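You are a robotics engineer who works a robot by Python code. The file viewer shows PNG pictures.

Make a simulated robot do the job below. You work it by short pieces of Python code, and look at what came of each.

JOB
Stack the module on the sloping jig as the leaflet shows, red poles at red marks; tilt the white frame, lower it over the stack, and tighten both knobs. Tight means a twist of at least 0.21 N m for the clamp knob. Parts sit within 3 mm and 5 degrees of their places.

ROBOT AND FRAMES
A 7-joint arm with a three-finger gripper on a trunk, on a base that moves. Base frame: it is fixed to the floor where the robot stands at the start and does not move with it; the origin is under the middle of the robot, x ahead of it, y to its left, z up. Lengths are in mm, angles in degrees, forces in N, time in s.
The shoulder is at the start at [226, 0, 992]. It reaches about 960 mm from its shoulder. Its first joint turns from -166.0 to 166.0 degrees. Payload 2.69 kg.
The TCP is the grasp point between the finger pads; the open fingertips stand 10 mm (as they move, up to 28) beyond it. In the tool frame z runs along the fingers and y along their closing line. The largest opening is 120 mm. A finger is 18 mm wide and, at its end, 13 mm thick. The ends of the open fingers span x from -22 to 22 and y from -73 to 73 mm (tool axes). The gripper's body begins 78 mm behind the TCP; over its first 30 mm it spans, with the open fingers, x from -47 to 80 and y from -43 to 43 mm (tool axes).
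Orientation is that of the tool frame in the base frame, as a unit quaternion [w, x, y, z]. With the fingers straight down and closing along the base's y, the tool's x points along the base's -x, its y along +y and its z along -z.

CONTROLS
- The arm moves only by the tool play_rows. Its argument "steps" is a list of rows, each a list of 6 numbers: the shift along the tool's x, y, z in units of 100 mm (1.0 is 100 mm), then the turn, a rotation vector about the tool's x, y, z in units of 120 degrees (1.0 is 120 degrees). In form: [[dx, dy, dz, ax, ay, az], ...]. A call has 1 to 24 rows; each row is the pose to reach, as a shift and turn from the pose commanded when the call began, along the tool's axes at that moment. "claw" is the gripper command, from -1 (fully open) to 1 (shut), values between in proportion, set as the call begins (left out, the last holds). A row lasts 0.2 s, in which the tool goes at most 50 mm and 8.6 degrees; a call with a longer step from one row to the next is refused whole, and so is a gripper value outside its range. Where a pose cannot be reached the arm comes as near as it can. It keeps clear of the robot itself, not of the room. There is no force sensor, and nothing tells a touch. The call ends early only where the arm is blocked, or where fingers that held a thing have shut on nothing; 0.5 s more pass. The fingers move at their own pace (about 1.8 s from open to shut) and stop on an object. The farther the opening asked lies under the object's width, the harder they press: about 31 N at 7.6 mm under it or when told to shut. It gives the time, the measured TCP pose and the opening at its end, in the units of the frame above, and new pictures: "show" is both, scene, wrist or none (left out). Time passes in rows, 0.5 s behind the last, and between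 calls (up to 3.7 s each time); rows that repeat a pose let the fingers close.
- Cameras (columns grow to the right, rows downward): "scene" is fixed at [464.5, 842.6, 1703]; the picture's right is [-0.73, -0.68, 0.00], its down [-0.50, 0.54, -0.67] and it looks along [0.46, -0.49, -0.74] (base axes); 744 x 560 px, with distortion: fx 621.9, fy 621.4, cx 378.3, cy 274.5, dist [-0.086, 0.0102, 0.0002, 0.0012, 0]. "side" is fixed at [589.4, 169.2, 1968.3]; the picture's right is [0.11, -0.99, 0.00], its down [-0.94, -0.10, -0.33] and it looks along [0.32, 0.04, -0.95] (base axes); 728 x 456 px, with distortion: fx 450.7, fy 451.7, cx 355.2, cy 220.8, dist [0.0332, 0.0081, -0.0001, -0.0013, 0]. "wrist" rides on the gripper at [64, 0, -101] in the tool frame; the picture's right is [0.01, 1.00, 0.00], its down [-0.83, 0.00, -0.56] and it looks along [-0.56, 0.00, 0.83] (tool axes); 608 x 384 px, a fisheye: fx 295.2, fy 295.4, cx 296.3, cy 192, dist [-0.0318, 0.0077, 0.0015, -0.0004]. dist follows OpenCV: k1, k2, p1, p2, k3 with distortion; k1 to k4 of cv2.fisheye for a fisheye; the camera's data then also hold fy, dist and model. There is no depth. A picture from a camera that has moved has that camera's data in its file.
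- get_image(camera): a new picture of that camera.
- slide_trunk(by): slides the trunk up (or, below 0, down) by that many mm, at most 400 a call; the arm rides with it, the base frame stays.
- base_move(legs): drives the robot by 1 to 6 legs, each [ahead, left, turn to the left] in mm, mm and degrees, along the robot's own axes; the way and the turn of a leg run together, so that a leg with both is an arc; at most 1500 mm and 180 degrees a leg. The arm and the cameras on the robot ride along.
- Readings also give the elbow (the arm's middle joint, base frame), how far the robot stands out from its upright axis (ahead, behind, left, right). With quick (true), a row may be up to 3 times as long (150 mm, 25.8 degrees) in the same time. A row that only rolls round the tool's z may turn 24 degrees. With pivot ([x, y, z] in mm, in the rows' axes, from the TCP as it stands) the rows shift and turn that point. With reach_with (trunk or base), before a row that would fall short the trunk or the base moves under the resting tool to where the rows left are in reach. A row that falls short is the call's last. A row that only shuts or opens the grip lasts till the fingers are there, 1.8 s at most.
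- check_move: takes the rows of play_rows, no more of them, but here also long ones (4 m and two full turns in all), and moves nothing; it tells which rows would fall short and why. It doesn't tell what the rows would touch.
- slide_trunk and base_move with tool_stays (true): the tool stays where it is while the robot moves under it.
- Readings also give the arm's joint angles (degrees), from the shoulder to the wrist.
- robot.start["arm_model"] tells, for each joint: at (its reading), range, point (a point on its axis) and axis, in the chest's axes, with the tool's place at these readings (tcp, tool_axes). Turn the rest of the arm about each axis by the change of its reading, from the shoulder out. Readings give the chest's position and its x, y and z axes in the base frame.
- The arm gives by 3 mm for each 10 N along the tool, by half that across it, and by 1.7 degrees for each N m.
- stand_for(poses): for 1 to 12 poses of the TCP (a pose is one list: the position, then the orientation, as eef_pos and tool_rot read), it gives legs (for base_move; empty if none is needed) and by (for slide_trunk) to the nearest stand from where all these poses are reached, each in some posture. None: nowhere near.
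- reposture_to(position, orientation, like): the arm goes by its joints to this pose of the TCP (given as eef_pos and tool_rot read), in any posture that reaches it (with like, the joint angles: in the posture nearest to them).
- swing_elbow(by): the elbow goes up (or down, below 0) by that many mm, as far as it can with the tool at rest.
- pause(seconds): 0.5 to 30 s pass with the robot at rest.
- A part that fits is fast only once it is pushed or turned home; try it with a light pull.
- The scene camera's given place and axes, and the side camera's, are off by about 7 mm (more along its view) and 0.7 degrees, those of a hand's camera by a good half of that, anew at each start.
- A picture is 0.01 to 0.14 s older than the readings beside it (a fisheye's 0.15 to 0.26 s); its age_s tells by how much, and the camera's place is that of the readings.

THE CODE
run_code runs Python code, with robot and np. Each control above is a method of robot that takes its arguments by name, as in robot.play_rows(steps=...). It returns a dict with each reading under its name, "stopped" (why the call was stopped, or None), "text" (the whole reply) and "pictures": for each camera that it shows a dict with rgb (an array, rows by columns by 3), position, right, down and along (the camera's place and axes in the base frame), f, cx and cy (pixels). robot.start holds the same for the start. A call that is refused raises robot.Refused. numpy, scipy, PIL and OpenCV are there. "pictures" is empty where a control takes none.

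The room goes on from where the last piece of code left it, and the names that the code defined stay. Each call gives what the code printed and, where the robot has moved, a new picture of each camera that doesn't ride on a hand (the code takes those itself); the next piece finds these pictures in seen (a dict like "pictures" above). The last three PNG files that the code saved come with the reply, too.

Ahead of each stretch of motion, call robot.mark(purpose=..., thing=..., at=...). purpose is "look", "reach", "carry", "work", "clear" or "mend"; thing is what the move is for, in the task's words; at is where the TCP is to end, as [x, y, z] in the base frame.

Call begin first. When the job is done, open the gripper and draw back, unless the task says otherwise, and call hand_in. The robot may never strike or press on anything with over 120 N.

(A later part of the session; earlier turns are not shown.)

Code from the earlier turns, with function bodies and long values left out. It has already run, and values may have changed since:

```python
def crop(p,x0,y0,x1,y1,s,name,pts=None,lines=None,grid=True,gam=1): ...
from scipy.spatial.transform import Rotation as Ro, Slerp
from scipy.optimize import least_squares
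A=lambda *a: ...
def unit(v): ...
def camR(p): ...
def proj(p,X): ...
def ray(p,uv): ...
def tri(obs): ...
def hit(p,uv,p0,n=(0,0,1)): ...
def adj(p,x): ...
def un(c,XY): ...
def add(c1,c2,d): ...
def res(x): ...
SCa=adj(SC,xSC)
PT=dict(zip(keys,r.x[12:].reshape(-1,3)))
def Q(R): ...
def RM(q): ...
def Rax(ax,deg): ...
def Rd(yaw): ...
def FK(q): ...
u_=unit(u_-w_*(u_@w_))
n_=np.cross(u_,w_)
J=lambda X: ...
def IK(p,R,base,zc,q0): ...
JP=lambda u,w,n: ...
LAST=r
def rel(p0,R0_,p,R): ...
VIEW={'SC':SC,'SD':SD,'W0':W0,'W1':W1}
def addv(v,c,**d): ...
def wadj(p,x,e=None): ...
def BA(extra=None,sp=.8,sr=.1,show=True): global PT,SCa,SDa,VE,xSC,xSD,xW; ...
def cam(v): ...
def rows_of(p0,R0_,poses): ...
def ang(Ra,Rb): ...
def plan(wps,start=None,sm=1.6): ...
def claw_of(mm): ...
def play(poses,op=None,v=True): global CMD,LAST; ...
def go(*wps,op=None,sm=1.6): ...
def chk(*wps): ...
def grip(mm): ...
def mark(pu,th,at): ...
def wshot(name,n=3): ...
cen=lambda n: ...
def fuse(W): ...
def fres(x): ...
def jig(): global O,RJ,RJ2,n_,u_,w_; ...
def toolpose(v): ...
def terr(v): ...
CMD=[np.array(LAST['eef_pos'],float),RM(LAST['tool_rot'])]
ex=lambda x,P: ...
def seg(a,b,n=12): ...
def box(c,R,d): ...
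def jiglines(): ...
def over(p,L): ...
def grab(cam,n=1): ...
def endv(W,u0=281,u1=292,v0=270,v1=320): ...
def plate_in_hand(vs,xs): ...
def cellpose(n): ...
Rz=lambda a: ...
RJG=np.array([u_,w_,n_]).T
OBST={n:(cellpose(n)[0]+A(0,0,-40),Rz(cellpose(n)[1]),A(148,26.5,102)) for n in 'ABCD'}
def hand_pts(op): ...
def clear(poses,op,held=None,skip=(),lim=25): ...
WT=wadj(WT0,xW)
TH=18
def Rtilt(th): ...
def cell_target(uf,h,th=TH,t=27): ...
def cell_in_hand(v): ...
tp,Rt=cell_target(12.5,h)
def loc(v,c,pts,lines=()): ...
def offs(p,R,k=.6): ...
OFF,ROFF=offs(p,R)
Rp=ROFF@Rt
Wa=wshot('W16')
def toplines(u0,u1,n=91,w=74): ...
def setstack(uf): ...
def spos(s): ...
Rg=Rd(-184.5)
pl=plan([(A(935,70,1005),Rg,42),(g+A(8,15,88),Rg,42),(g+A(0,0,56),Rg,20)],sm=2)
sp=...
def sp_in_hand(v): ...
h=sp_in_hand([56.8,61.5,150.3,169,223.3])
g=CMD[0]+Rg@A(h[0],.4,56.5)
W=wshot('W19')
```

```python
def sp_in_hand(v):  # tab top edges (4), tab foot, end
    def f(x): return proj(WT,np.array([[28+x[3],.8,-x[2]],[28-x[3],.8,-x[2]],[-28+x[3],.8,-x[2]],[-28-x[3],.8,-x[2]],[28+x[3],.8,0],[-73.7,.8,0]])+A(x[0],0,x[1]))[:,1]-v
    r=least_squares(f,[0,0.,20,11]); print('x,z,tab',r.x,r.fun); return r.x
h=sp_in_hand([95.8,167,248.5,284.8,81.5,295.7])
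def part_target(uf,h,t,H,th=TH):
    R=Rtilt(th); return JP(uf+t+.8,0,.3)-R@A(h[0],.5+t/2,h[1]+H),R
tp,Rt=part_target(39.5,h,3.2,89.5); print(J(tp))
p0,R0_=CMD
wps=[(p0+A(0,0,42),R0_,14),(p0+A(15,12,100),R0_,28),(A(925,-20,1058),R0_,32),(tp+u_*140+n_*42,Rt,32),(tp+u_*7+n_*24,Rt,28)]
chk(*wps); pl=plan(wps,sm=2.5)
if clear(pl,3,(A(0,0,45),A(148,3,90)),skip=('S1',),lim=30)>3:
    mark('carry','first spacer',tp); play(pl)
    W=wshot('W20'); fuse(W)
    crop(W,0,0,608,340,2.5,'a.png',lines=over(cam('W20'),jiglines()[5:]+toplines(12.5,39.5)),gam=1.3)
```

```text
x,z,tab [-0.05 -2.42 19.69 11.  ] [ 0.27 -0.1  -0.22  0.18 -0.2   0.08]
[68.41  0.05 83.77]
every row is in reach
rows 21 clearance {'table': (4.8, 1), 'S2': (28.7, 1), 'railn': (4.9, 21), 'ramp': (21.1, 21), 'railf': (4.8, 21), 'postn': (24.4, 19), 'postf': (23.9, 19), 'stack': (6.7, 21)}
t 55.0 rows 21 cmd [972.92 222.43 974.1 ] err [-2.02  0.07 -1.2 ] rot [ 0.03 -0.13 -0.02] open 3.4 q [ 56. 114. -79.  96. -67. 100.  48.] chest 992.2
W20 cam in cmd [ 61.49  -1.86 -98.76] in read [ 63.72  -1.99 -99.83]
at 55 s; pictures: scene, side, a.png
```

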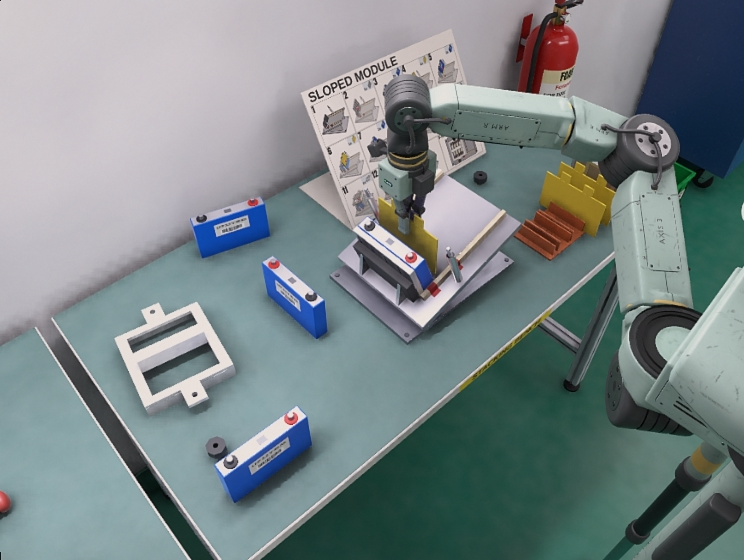

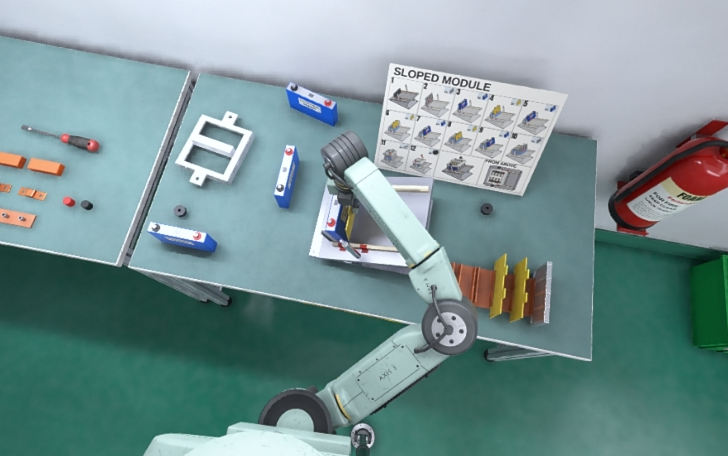

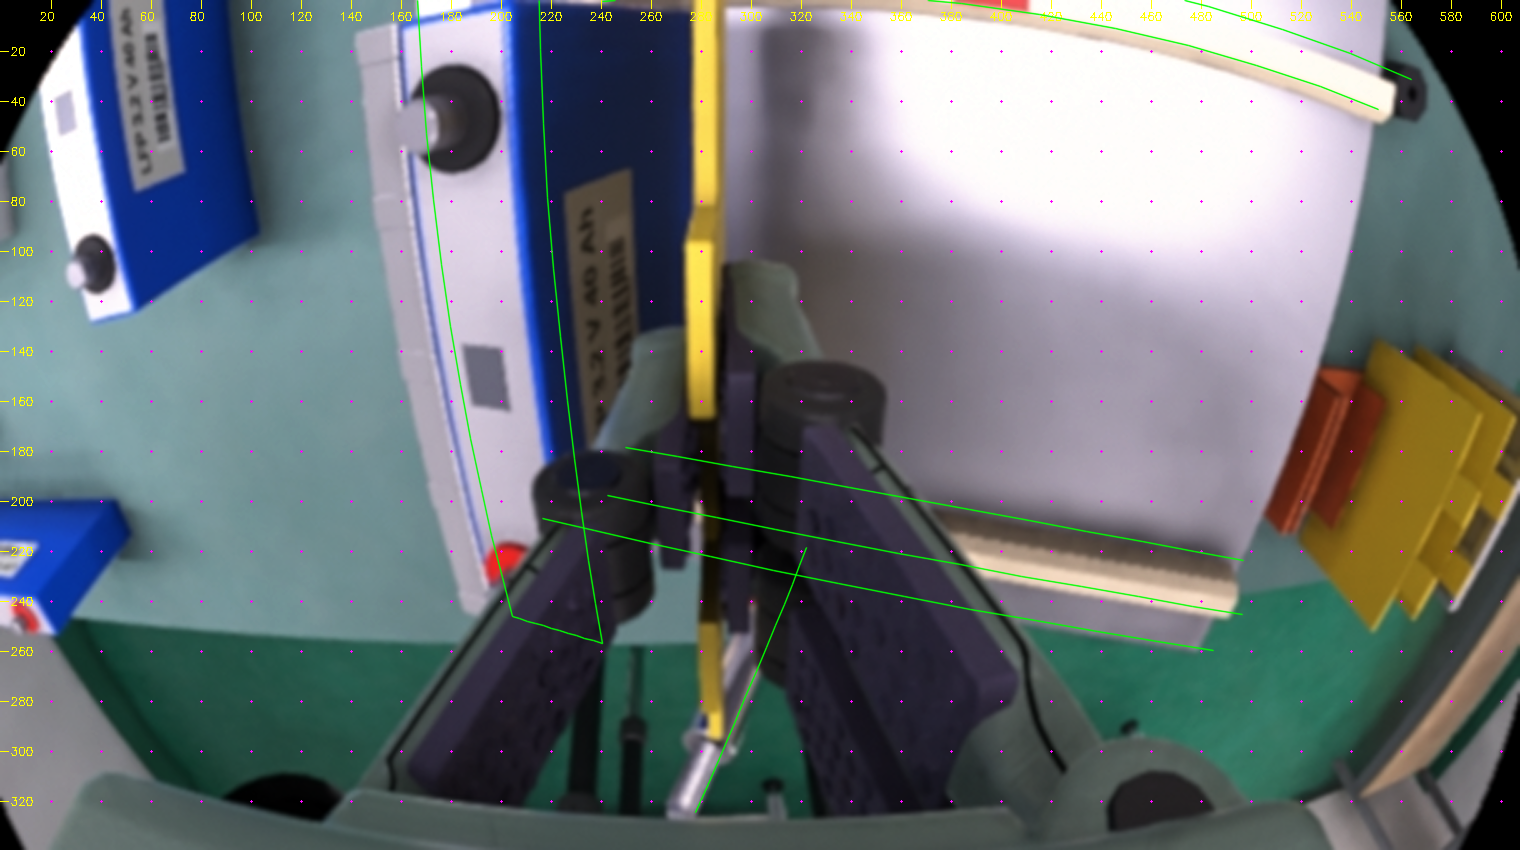

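```python
Wo=W; print(Wo['age_s'])
W=wshot('W20'); fuse(W); print(W['age_s'])
crop(W,0,0,608,340,2.5,'a.png',lines=over(cam('W20'),jiglines()[5:]+toplines(12.5,39.5)),gam=1.3)
```

```text
0.254
W20 cam in cmd [ 61.49  -1.86 -98.76] in read [ 63.72  -1.99 -99.83]
0.254
at 55 s; pictures: a.png
```

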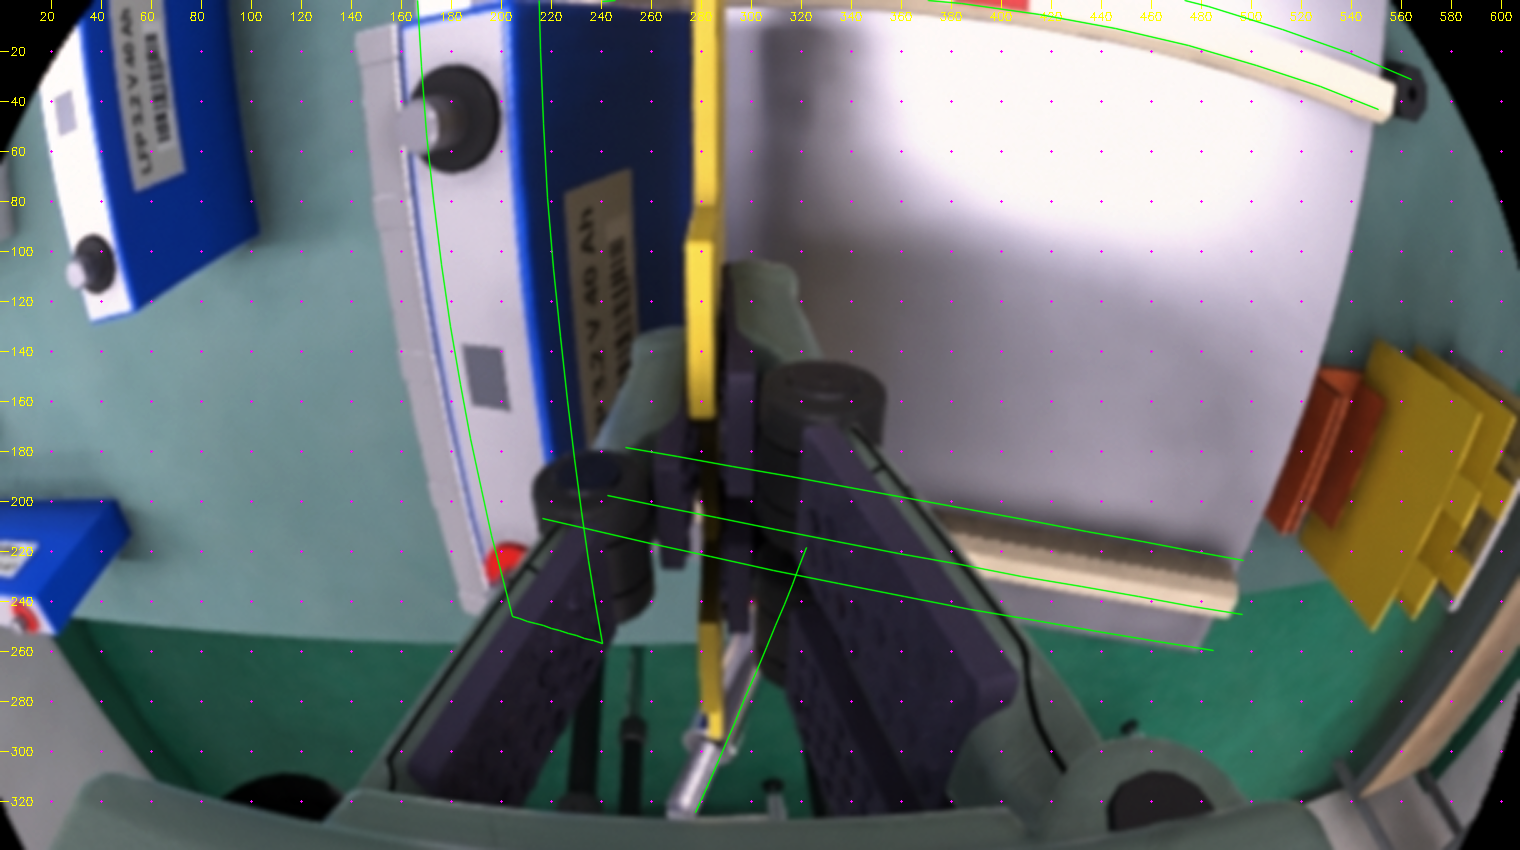

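```python
def settle():
    global LAST
    LAST=robot.pause(seconds=.5); print('read-cmd',np.array(LAST['eef_pos'])-CMD[0])
settle(); W=wshot('W20'); fuse(W)
crop(W,0,0,608,340,2.5,'a.png',lines=over(cam('W20'),jiglines()[5:]+toplines(12.5,39.5)),gam=1.3)
```

```text
read-cmd [-1.82 -0.23 -0.8 ]
W20 cam in cmd [ 61.73  -1.36 -99.03] in read [ 63.74  -1.87 -99.72]
at 56 s; pictures: scene, side, a.png
```

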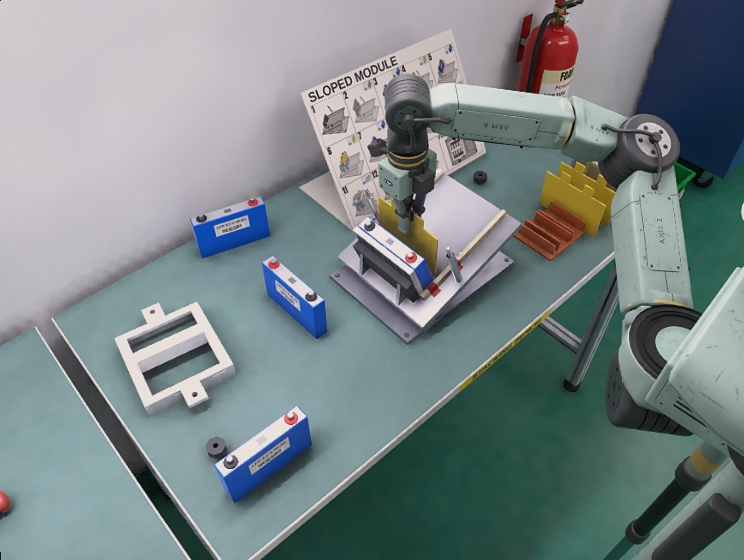

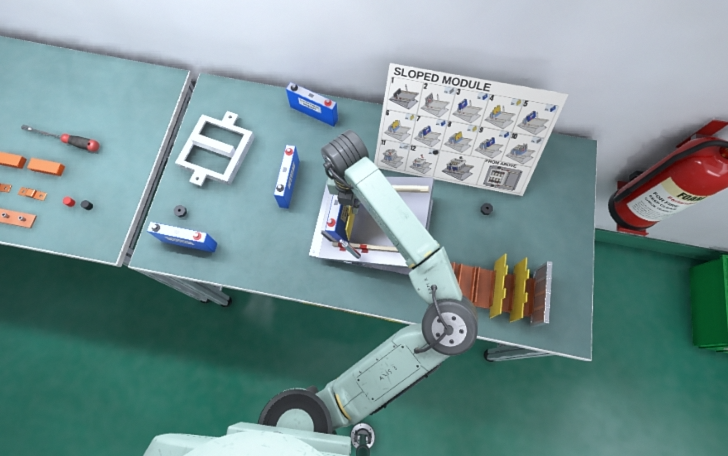

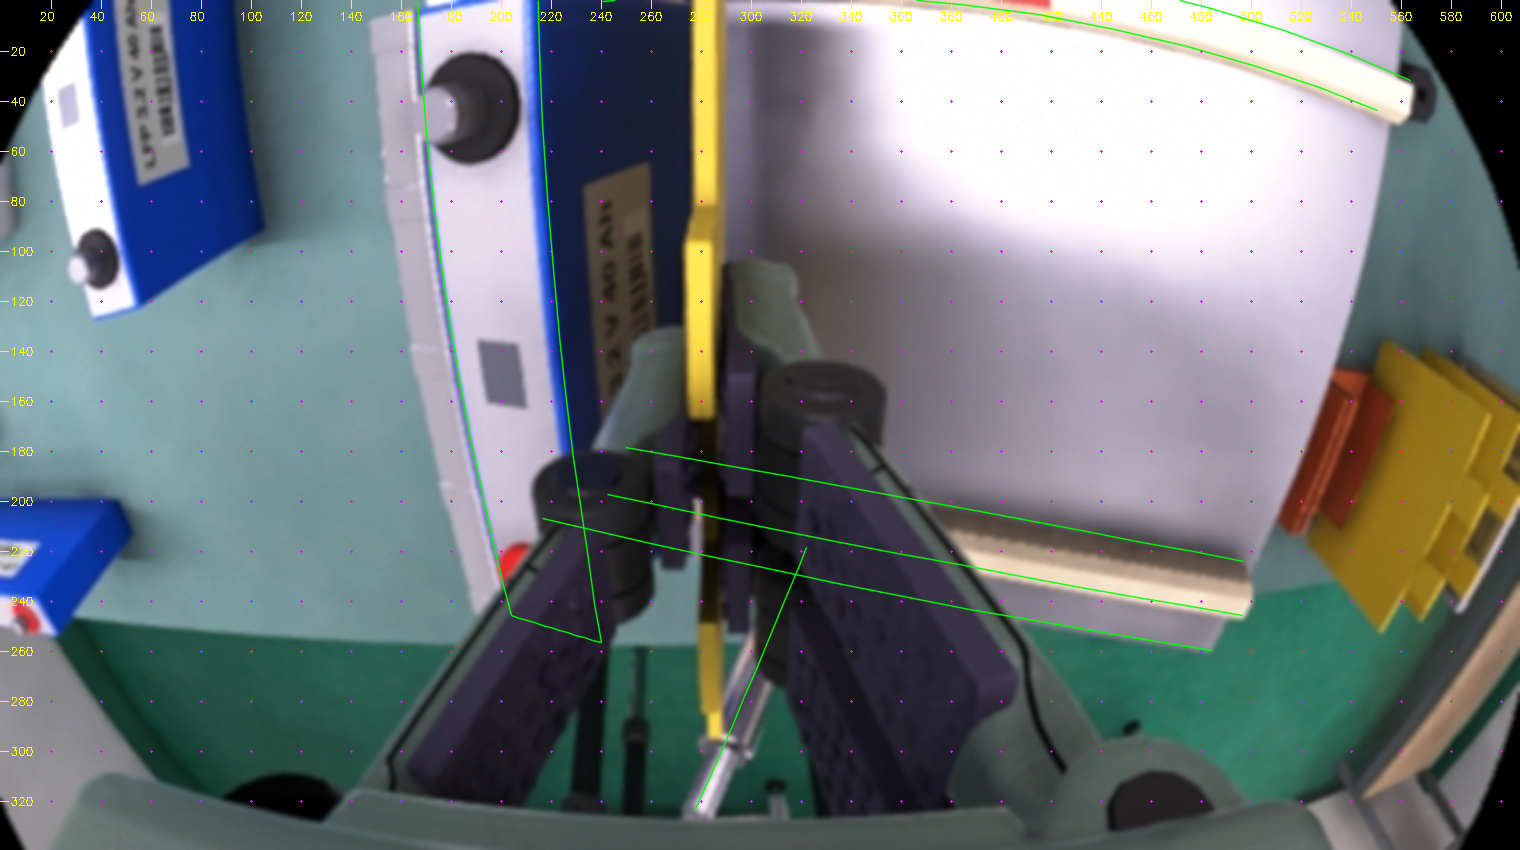

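```python
p,R=loc('W20',(0,0,2.5),[('B_v',(68,105)),('B_nl',(93,321)),('B_nr',(140,308)),('B_bnr',(265,230)),('r_hn',(1211,651)),('K2',(1421,94)),('S2_n',(1381,634)),((26,0,91.3),(502,374))])
OFF,ROFF=offs(p,R); print(OFF)
assert np.linalg.norm(OFF)<3
Rp=ROFF@Rt
go((tp+OFF+u_*2.5+n_*12,Rp,8),(tp+OFF,Rp,6))
mark('clear','first spacer',tp+n_*50)
grip(13)
go((CMD[0]+n_*52,Rp,10),sm=1.6)
W=wshot('W21'); fuse(W)
crop(W,130,0,480,330,3,'b.png',lines=over(cam('W21'),toplines(39.5,42.8)+[seg(JP(42.8,-74,0),JP(42.8,74,0))]),gam=1.2)
```

```text
res [0.3, -0.1, 0.1, 0.4, -0.9, 0.7, 0.2, -0.3, -0.4, 1.3, 0.1, -0.4, -0.2, -0.1, 0.4, -1.2]
W20 tool-cmd [-0.05 -0.08 -1.58] [ 0.05 -0.15 -0.08]
tool in jig [ 74.91   0.   106.27]
[0.05 0.08 1.58]
t 57.2 rows 6 cmd [972.8  220.34 950.78] err [0.5  0.86 0.02] rot [ 0.07 -0.11 -0.07] open 3.4 q [ 56. 112. -80.  98. -68.  98.  49.] chest 992.2
t 57.8 rows 1 cmd [972.8  220.34 950.78] err [ 0.8   1.06 -0.38] rot [-0.04  0.01 -0.08] open 12.9 q [ 56. 112. -80.  98. -68.  98.  49.] chest 992.2
t 59.5 rows 7 cmd [974.26 239.13 999.25] err [ 0.04  1.37 -0.95] rot [-0.04  0.01 -0.08] open 12.9 q [ 53. 116. -78.  93. -65. 102.  49.] chest 992.2
W21 cam in cmd [  63.48   -1.9  -100.73] in read [  63.52   -0.49 -101.61]
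at 60 s; pictures: scene, side, b.png
```

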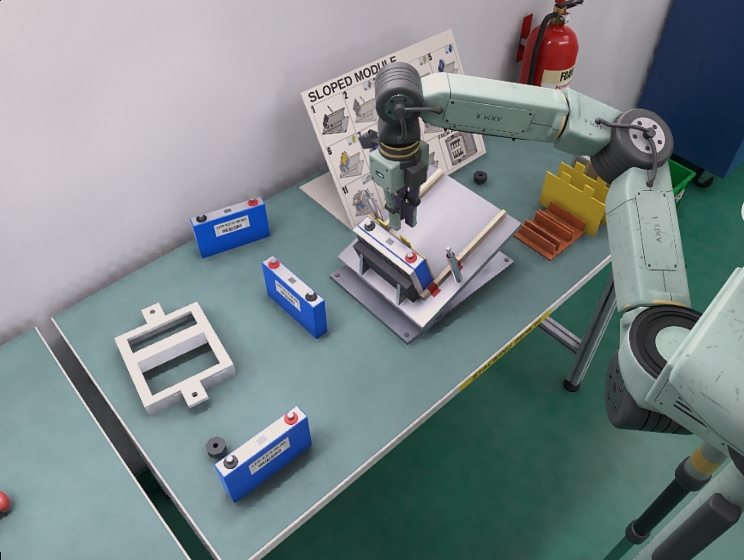

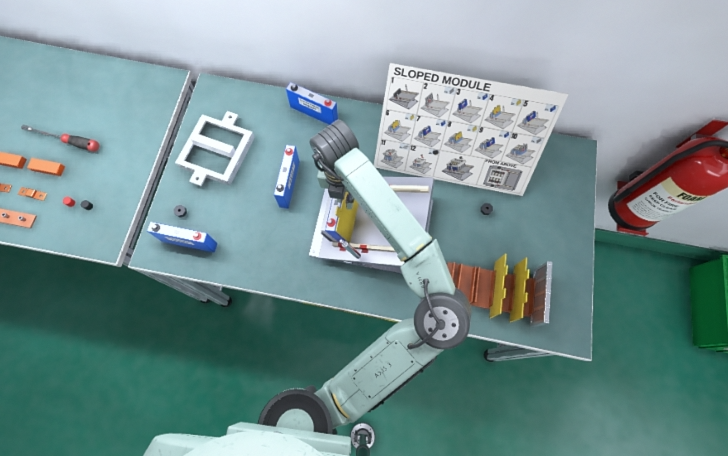

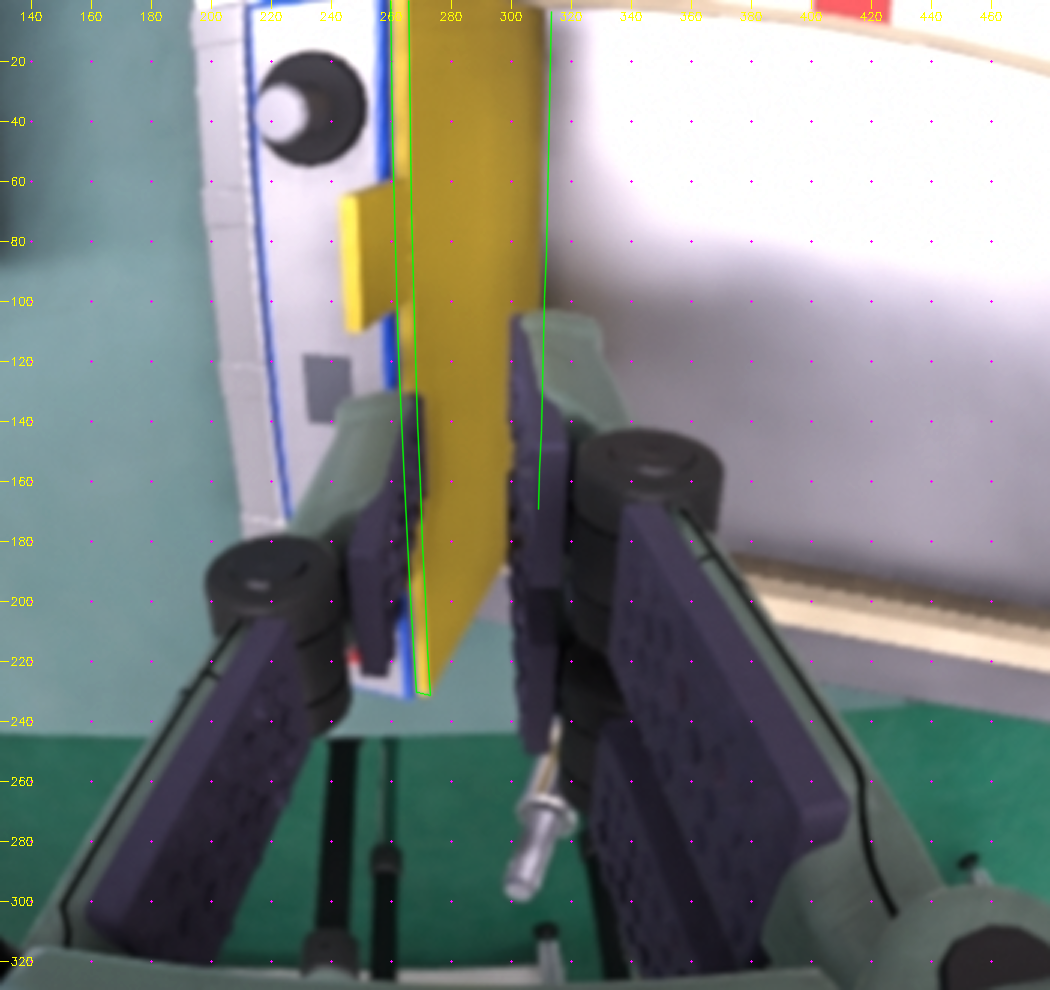

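```python
del OBST['S1']; setstack(42.8)
def settop(uf): OBST['tabs']=(JP((uf+39.5)/2,0,100),RJG,A(uf-39.5,78,20)); OBST['poles']=(JP((uf+12)/2,0,97),RJG,A(uf-28,116,14))
settop(42.8)
def tail(pl):
    a,b=pl[-2],pl[-1]; S=Slerp([0,1],Ro.from_matrix([a[1],b[1]])); return pl[:-1]+[(a[0]*.1+b[0]*.9,S(.9).as_matrix()),b]
c,az=cellpose('B'); Rg=Rd(az-180); g=c+A(0,0,-5)
p0,R0_=CMD
pl=tail(plan([(p0+A(15,50,14),Rg,30),(g+A(-5,-8,95),Rg,40),(g+A(0,0,50),Rg,22)],sm=2))
if clear(pl,46)>3:
    mark('reach','second cell',g); play(pl,46)
    W=wshot('W22'); fuse(W)
    crop(W,180,0,400,250,3.5,'a.png',lines=over(WT,box(A(0,.5,45),np.eye(3),A(148,27,0))+box(A(0,.5,45),np.eye(3),A(14,10,0))))
```

```text
rows 11 clearance {'tabs': (9.2, 1), 'poles': (15.0, 1), 'B': (11.3, 11)}
t 62.1 rows 11 cmd [1071.26  413.63  933.53] err [ 0.14  1.07 -1.53] rot [-0.11  0.   -0.01] open 46.0 q [ 22. 110. -91.  71. -71.  96.  52.] chest 992.2
W22 cam in cmd [ 63.37  -2.96 -98.57] in read [  63.29   -1.69 -100.1 ]
at 62 s; pictures: scene, side, a.png
```

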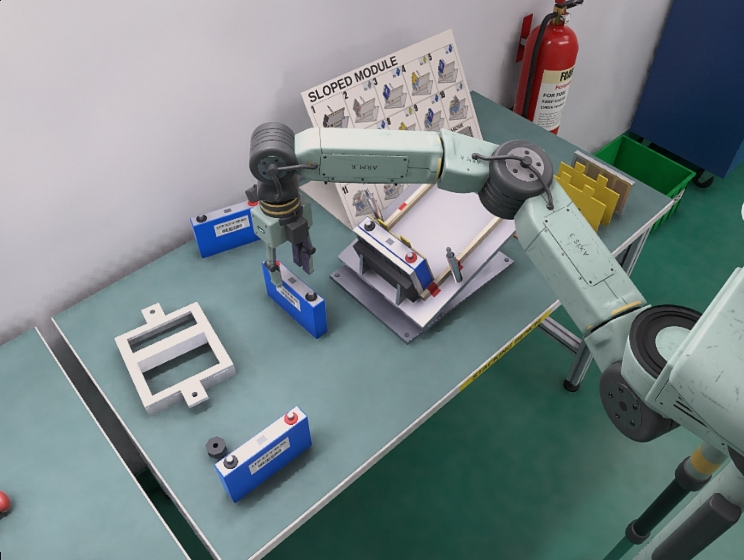

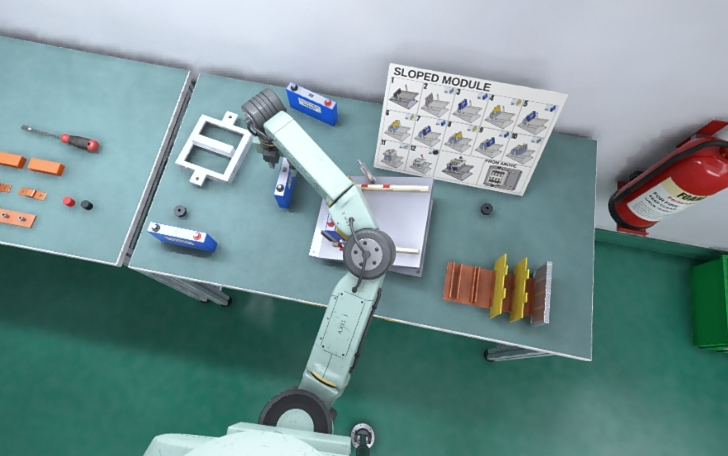

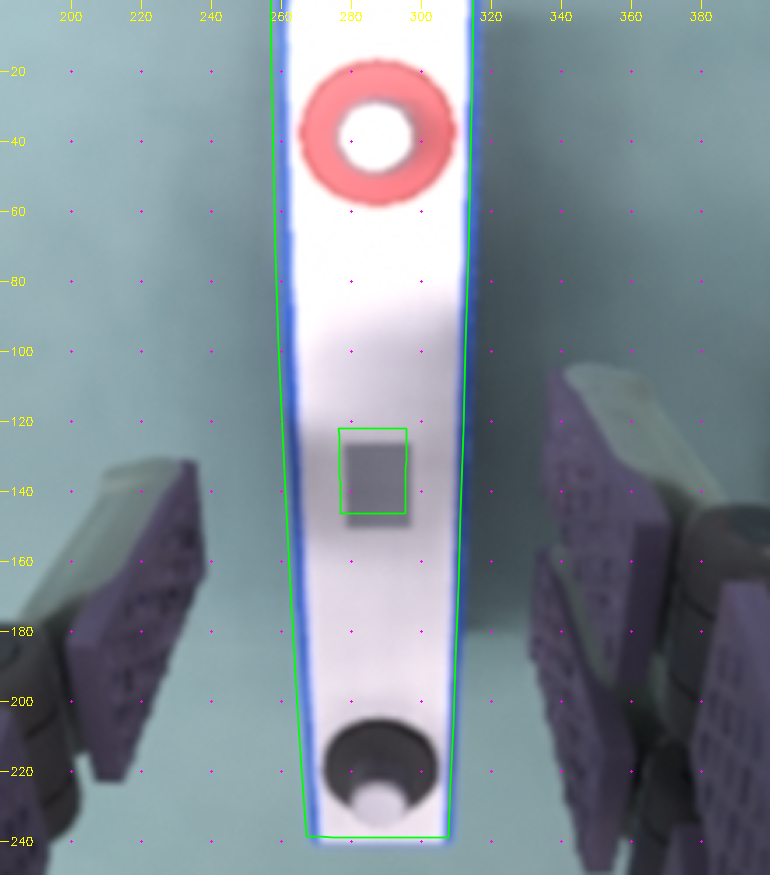

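```python
CX=np.array([[63.2,.5,-2.5],[42.8,.5,-2.5],[7,.5,-.5],[-7,.5,-.5],[-42.8,.5,0]])
def auto_cell(W,x0,z0,win=8):
    P=proj(WT,CX+A(x0,0,z0)); vs=[]
    for u,v in P:
        u=int(round(u));a=max(0,int(v)-win);col=W['rgb'][a:int(v)+win+2,u-2:u+3].astype(float).mean(1); d=np.linalg.norm(np.diff(col,axis=0),axis=1); i=d.argmax(); k=np.arange(max(0,i-2),min(len(d),i+3)); vs.append(a+.5+(k*d[k]).sum()/d[k].sum())
    r=least_squares(lambda x:proj(WT,CX+A(x[0],0,x[1]))[:,1]-vs,[x0,z0]); print('cell x,z',r.x,'res',r.fun); return r.x,np.abs(r.fun).max()
print(auto_cell(VIEW['W14'],0,-7))
h=cell_in_hand([16.3,58.5,126,150.3,204.8,240.8])
g=CMD[0]+Rg@A(h[0],.7,h[1]+6)
go((g,Rg,14)); grip(0)
W=wshot('W23'); h,e=auto_cell(W,0,-6.5); assert e<1.5 and 25<LAST['opening']<29
tp,Rt=cell_target(42.8,h); print(J(tp))
p0,R0_=CMD
wps=[(p0+A(0,0,25),R0_,12),(A(1015,385,1035),Rd(-184.5),30),(A(980,315,1066),Rd(-184.5),30),(tp+u_*25+n_*118,Rt,30),(tp+u_*7+n_*24,Rt,24)]
chk(*wps); pl=tail(plan(wps,sm=2.5))
if clear(pl,27,(A(0,0,45.5+h[1]),A(148,27,91)),skip=('B','table'),lim=30)>4:
    mark('carry','second cell',tp); play(pl)
    W=wshot('W24'); fuse(W); auto_cell(W,*h)
    crop(W,0,0,608,340,2.5,'a.png',lines=over(cam('W24'),jiglines()[5:]+toplines(12.5,42.8)),gam=1.3)
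```

```text
cell x,z [-0.38 -7.63] res [ 0.26 -0.64  0.59  0.19 -0.45]
(array([-0.38, -7.63]), np.float64(0.644570592199571))
x,z [-1.44 43.29] [ 0.33 -0.37  0.06  0.11 -0.61  0.56]
t 63.8 rows 6 cmd [1069.79  413.    884.24] err [-1.59  0.3  -0.74] rot [-0.11  0.   -0.01] open 46.0 q [ 24. 107. -93.  75. -73.  92.  54.] chest 992.2
t 64.7 rows 1 cmd [1069.79  413.    884.24] err [-1.59  0.5  -0.74] rot [-0.11  0.    0.11] open 27.1 q [ 24. 107. -93.  75. -73.  92.  54.] chest 992.2
W23 cam in cmd [  62.49   -2.04 -100.16] in read [  64.11   -1.3  -100.9 ]
cell x,z [ 0.88 -5.82] res [-0.06 -0.21  0.51  0.19 -0.55]
[83.61 -0.88 85.64]
every row is in reach
rows 21 clearance {'tabs': (14.0, 21), 'poles': (22.0, 21), 'postn': (23.5, 15), 'postf': (24.8, 15), 'stack': (8.7, 21), 'railn': (7.4, 21), 'railf': (7.7, 21), 'ramp': (23.9, 21)}
t 69.3 rows 21 cmd [970.94 209.06 981.35] err [ 0.46 -0.06 -0.05] rot [ 0.04 -0.01 -0.02] open 27.1 q [ 57. 114. -77.  96. -67. 102.  47.] chest 992.0
W24 cam in cmd [ 63.89  -1.59 -99.3 ] in read [ 63.44  -1.71 -99.34]
cell x,z [ 0.85 -5.79] res [ 0.05 -0.37  0.54  0.21 -0.53]
at 69 s; pictures: scene, side, a.png
```

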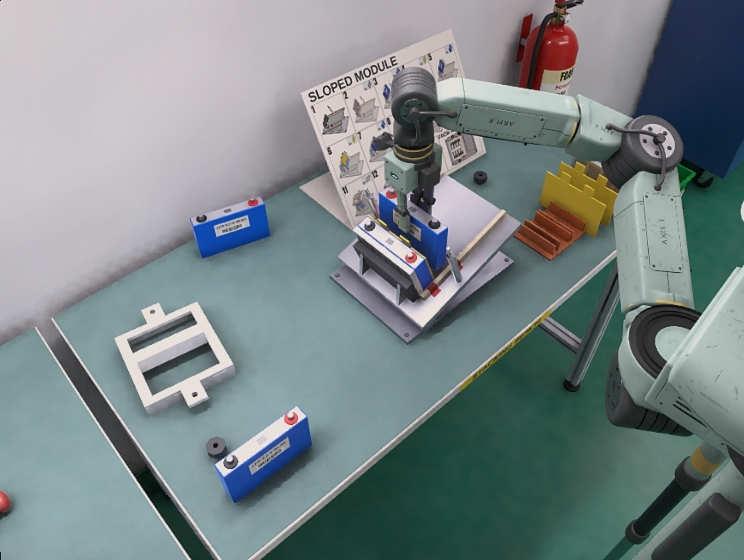

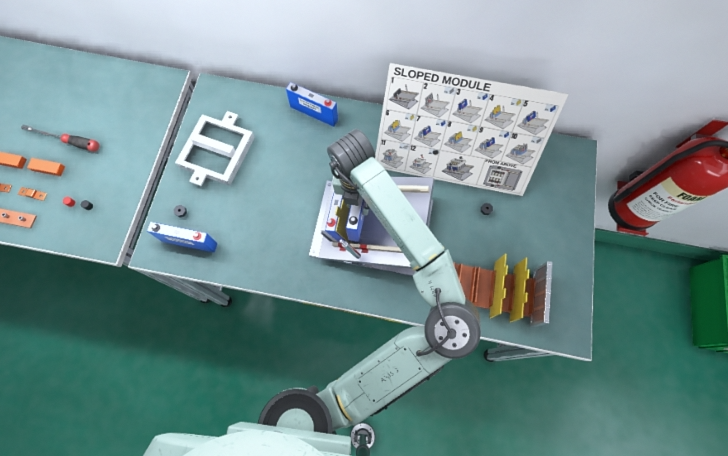

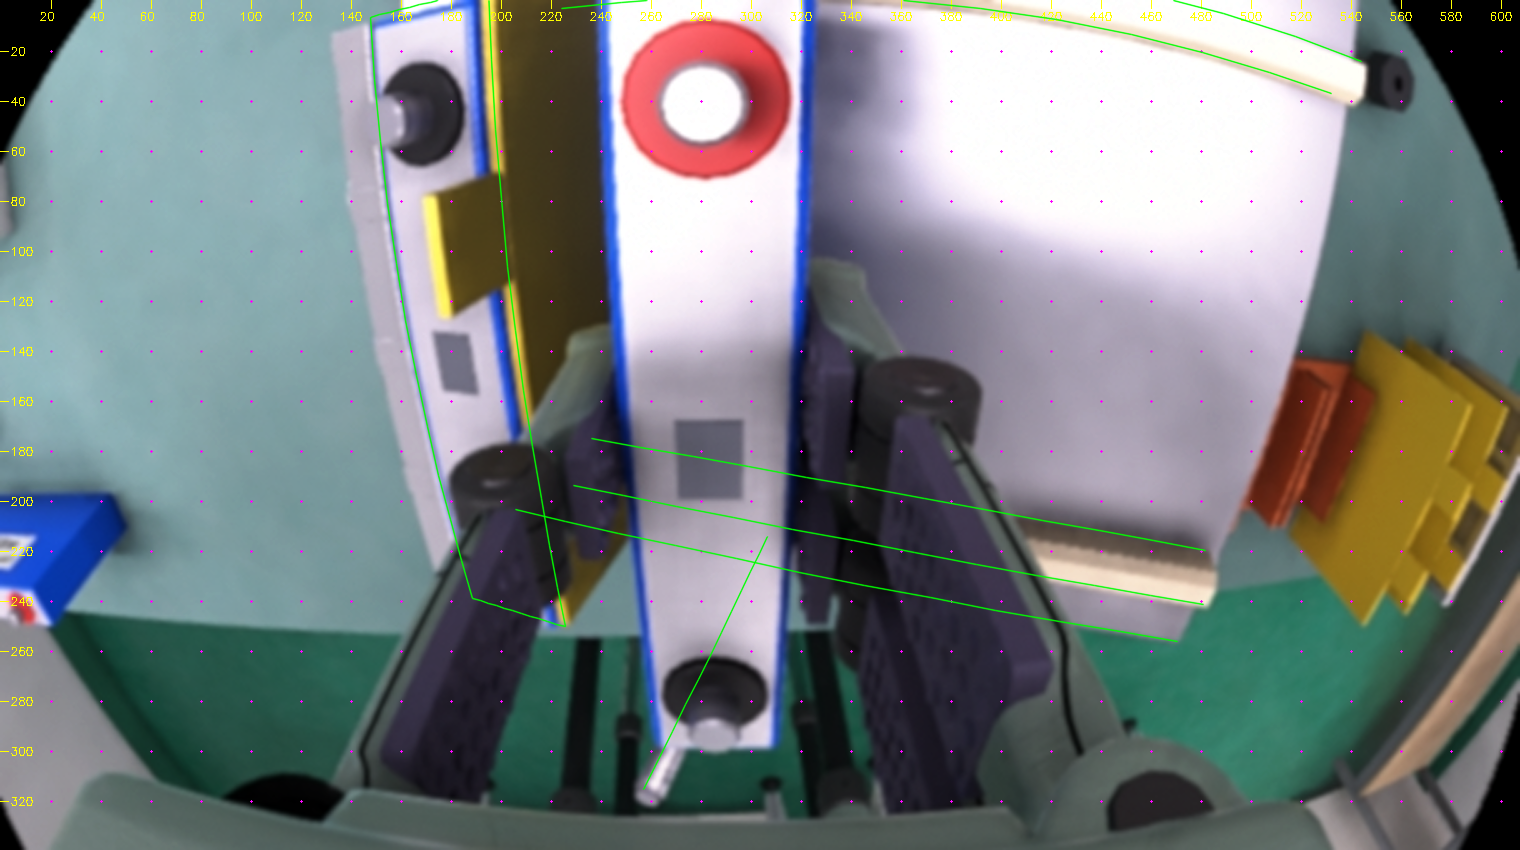

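```python
p,R=loc('W24',(0,0,2.5),[('r_hn',(1180,641)),('K2',(1398,84)),('S2_n',(1365,627)),((26,0,91.3),(455,363)),('pn_t',(648,795)),('C_nr',(50,626))])
OFF,ROFF=offs(p,R); print(OFF); assert np.linalg.norm(OFF)<3
Rp=ROFF@Rt
go((tp+OFF+u_*2.5+n_*12,Rp,8),(tp+OFF,Rp,6))
mark('clear','second cell',tp+n_*50)
grip(35)
go((CMD[0]+n_*36,Rp,8),(CMD[0]+n_*58+u_*8,Rp,14),sm=1.6)
del OBST['B']; setstack(69.8); settop(69.8); OBST['tabs']=(JP(41,0,100),RJG,A(4,78,20))
Rg=Rd(-184.5); g=spos(2)
pl=tail(plan([(A(925,40,1015),Rg,42),(g+A(8,15,88),Rg,42),(g+A(0,0,56),Rg,20)],sm=2))
if clear(pl,30)>4:
    mark('reach','second spacer',g); play(pl,22)
    W=wshot('W25'); fuse(W)
    crop(W,180,0,400,250,4,'a.png',lines=over(WT,sp(56)))
    crop(grab('scene',3),335,190,475,315,6,'b.png',lines=over(SCa,toplines(42.8,69.8)),grid=False)
```

```text
res [-0.7, 0.8, 0.1, -0.8, -0.5, -0.1, 0.6, -1.9, -0.4, 0.8, 1.2, 0.2]
W24 tool-cmd [ 0.55  1.26 -1.65] [-0.03 -0.08 -0.13]
tool in jig [ 88.8   -0.43 108.58]
[-0.55 -1.26  1.65]
t 70.8 rows 6 cmd [970.22 205.63 958.1 ] err [-0.12  0.17  0.6 ] rot [ 0.02 -0.18 -0.1 ] open 27.1 q [ 58. 112. -79.  98. -69. 100.  48.] chest 992.1
t 71.4 rows 1 cmd [970.22 205.63 958.1 ] err [-0.02  2.67  0.3 ] rot [ 0.02 -0.18  0.01] open 35.0 q [ 58. 112. -79.  98. -69. 100.  48.] chest 992.2
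t 73.5 rows 8 cmd [ 971.27  219.15 1015.05] err [-0.47  1.05 -1.35] rot [ 0.02 -0.18 -0.1 ] open 34.8 q [ 55. 116. -75.  92. -65. 104.  47.] chest 992.1
rows 15 clearance {'tabs': (23.5, 1), 'poles': (20.1, 1), 'S2': (15.2, 15), 'S3': (21.2, 15)}
t 76.7 rows 15 cmd [ 836.93 -157.23  948.95] err [-0.13 -0.67  0.05] rot [0.   0.   0.14] open 21.6 q [ 94. 107. -80.  85. -74. 101.  -2.] chest 992.3
W25 cam in cmd [  64.97   -2.53 -101.75] in read [  65.06   -3.05 -101.7 ]
at 77 s; pictures: scene, side, a.png, b.png
```

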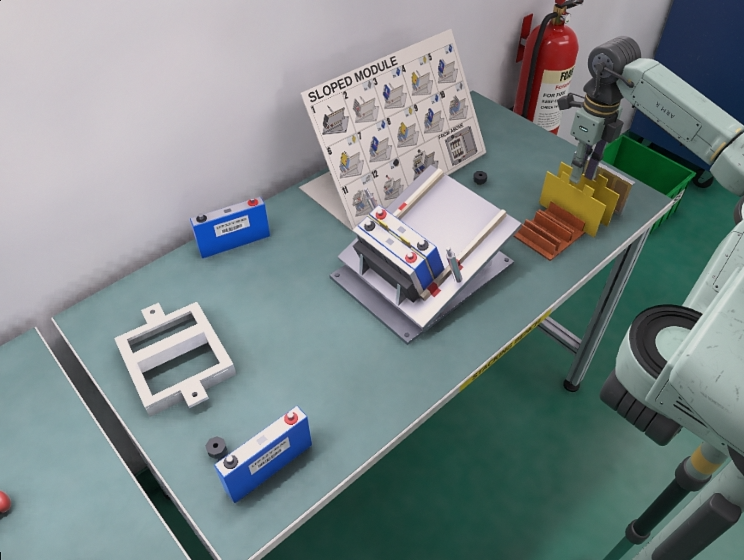

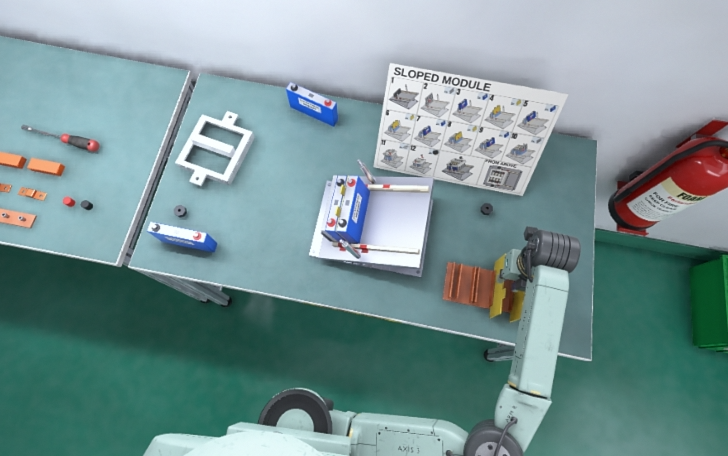

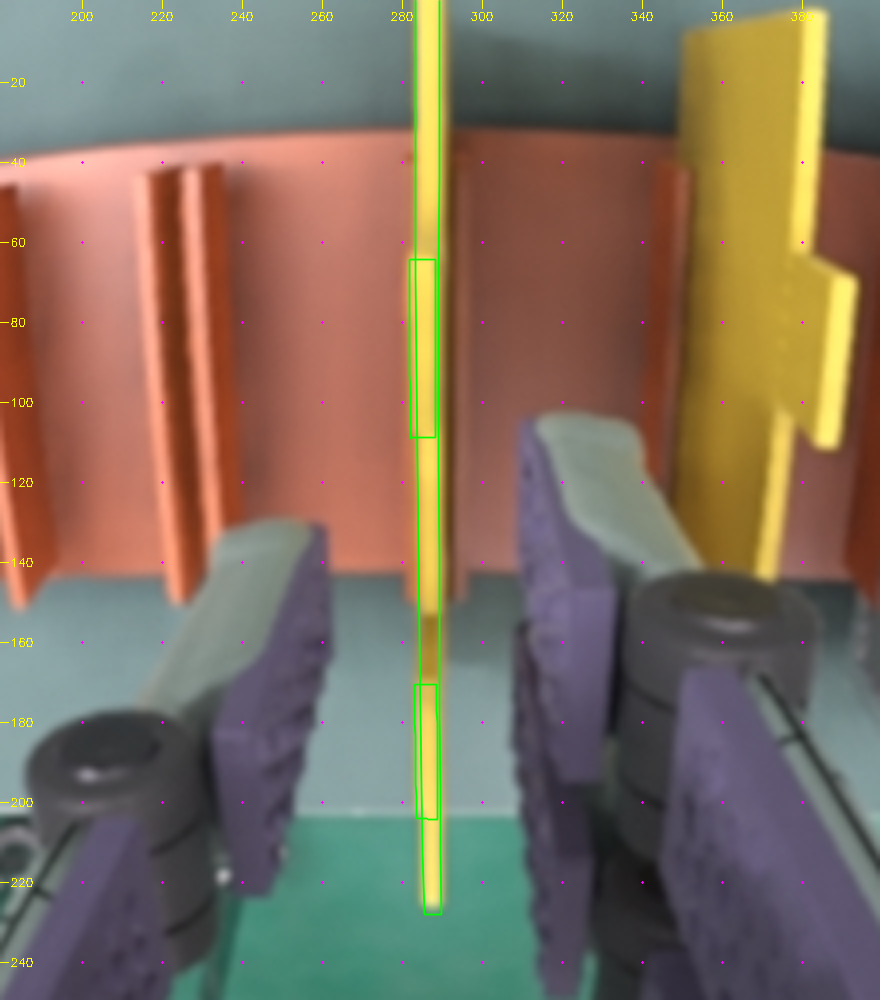

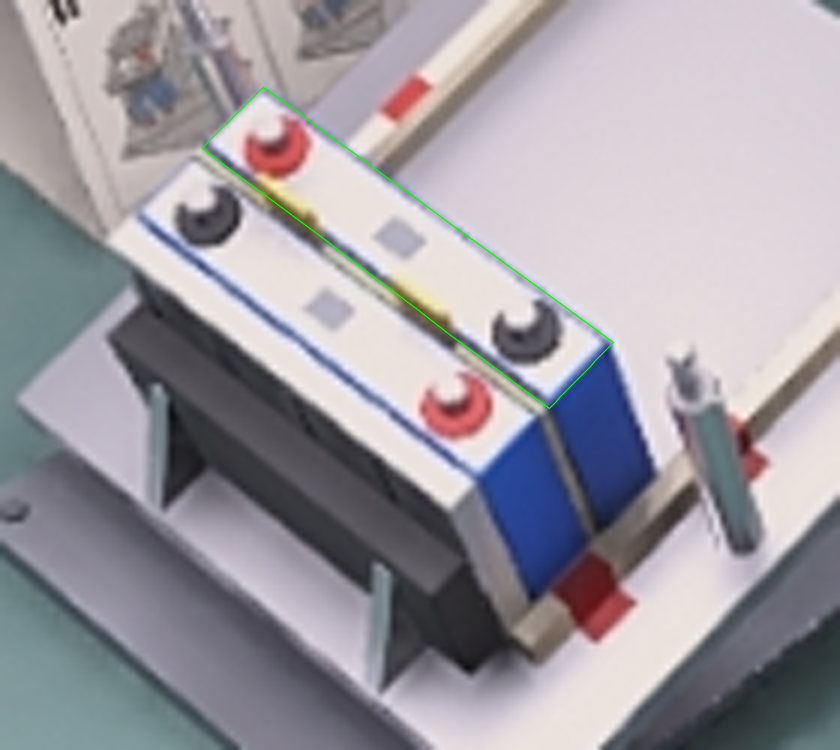

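```python
SX=np.array([[39,.8,-19.7],[17,.8,-19.7],[-17,.8,-19.7],[-73.7,.8,0]])
def auto_fit(W,X,x0,z0,win=6):
    P=proj(WT,X+A(x0,0,z0)); vs=[]
    for u,v in P:
        u=int(round(u));a=max(0,int(v)-win);col=W['rgb'][a:int(v)+win+2,u-1:u+2].astype(float).mean(1); d=np.linalg.norm(np.diff(col,axis=0),axis=1); i=d.argmax(); k=np.arange(max(0,i-2),min(len(d),i+3)); vs.append(a+.5+(k*d[k]).sum()/d[k].sum())
    r=least_squares(lambda x:proj(WT,X+A(x[0],0,x[1]))[:,1]-vs,[x0,z0]); print('x,z',r.x,'res',r.fun); return r.x,np.abs(r.fun).max()
auto_fit(VIEW['W19'],SX,0,-2)
def spacer_carry(s,uf,v):
    global h,tp,Rt,W
    W=wshot('Wtmp'); h,e=auto_fit(W,SX,0,-2); assert e<1.5 and 2<LAST['opening']<5
    tp,Rt=part_target(uf,h,3.2,89.5); print(J(tp))
    p0,R0_=CMD
    wps=[(p0+A(0,0,42),R0_,14),(p0+A(18,25,95),R0_,28),(A(925,-20,1058),R0_,32),(JP(205,0,126),Rt,32),(tp+u_*7+n_*24,Rt,28)]
    chk(*wps); pl=tail(plan(wps,sm=2.5))
    if clear(pl,3,(A(0,0,45+h[1]),A(148,3,90)),skip=(s,'table'),lim=30)>3:
        mark('carry',{'S2':'second','S3':'third'}[s]+' spacer',tp); play(pl)
        W=wshot(v); fuse(W); auto_fit(W,SX,*h)
        crop(W,0,0,608,340,2.5,'a.png',lines=over(cam(v),jiglines()[5:]+toplines(uf-27,uf)),gam=1.3)
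g=CMD[0]+Rg@A(.3,0,57.5)
go((g,Rg,16)); grip(0)
spacer_carry('S2',69.8,'W26')
```

```text
x,z [-0.29 -2.16] res [ 0.06  0.   -0.34  0.41]
t 78.3 rows 6 cmd [ 837.23 -157.25  891.45] err [ 0.27 -0.05  0.55] rot [-0.11  0.    0.14] open 21.6 q [ 96. 103. -83.  89. -77.  97.  -1.] chest 992.3
t 79.3 rows 1 cmd [ 837.23 -157.25  891.45] err [0.37 0.15 0.45] rot [-0.11  0.    0.14] open 3.4 q [ 96. 103. -83.  89. -77.  97.  -1.] chest 992.3
Wtmp cam in cmd [  63.53   -1.74 -100.85] in read [  63.18   -1.2  -100.4 ]
x,z [ 0.48 -1.96] res [ 0.03 -0.03 -0.03  0.05]
[98.85 -0.48 84.2 ]
every row is in reach
rows 22 clearance {'S3': (28.7, 1), 'railn': (7.1, 22), 'railf': (7.2, 22), 'ramp': (23.5, 22), 'stack': (7.5, 22), 'postn': (23.9, 21), 'postf': (24.5, 22), 'poles': (22.0, 22)}
t 84.2 rows 22 cmd [970.21 194.34 985.54] err [-0.71  0.26  2.36] rot [ 0.04 -0.01 -0.02] open 3.4 q [ 59. 116. -79.  95. -65. 100.  44.] chest 992.1
W26 cam in cmd [  62.22   -1.42 -102.01] in read [ 62.96  -1.45 -99.63]
x,z [ 0.53 -2.02] res [ 0.01  0.02 -0.12  0.13]
at 84 s; pictures: scene, side, a.png
```

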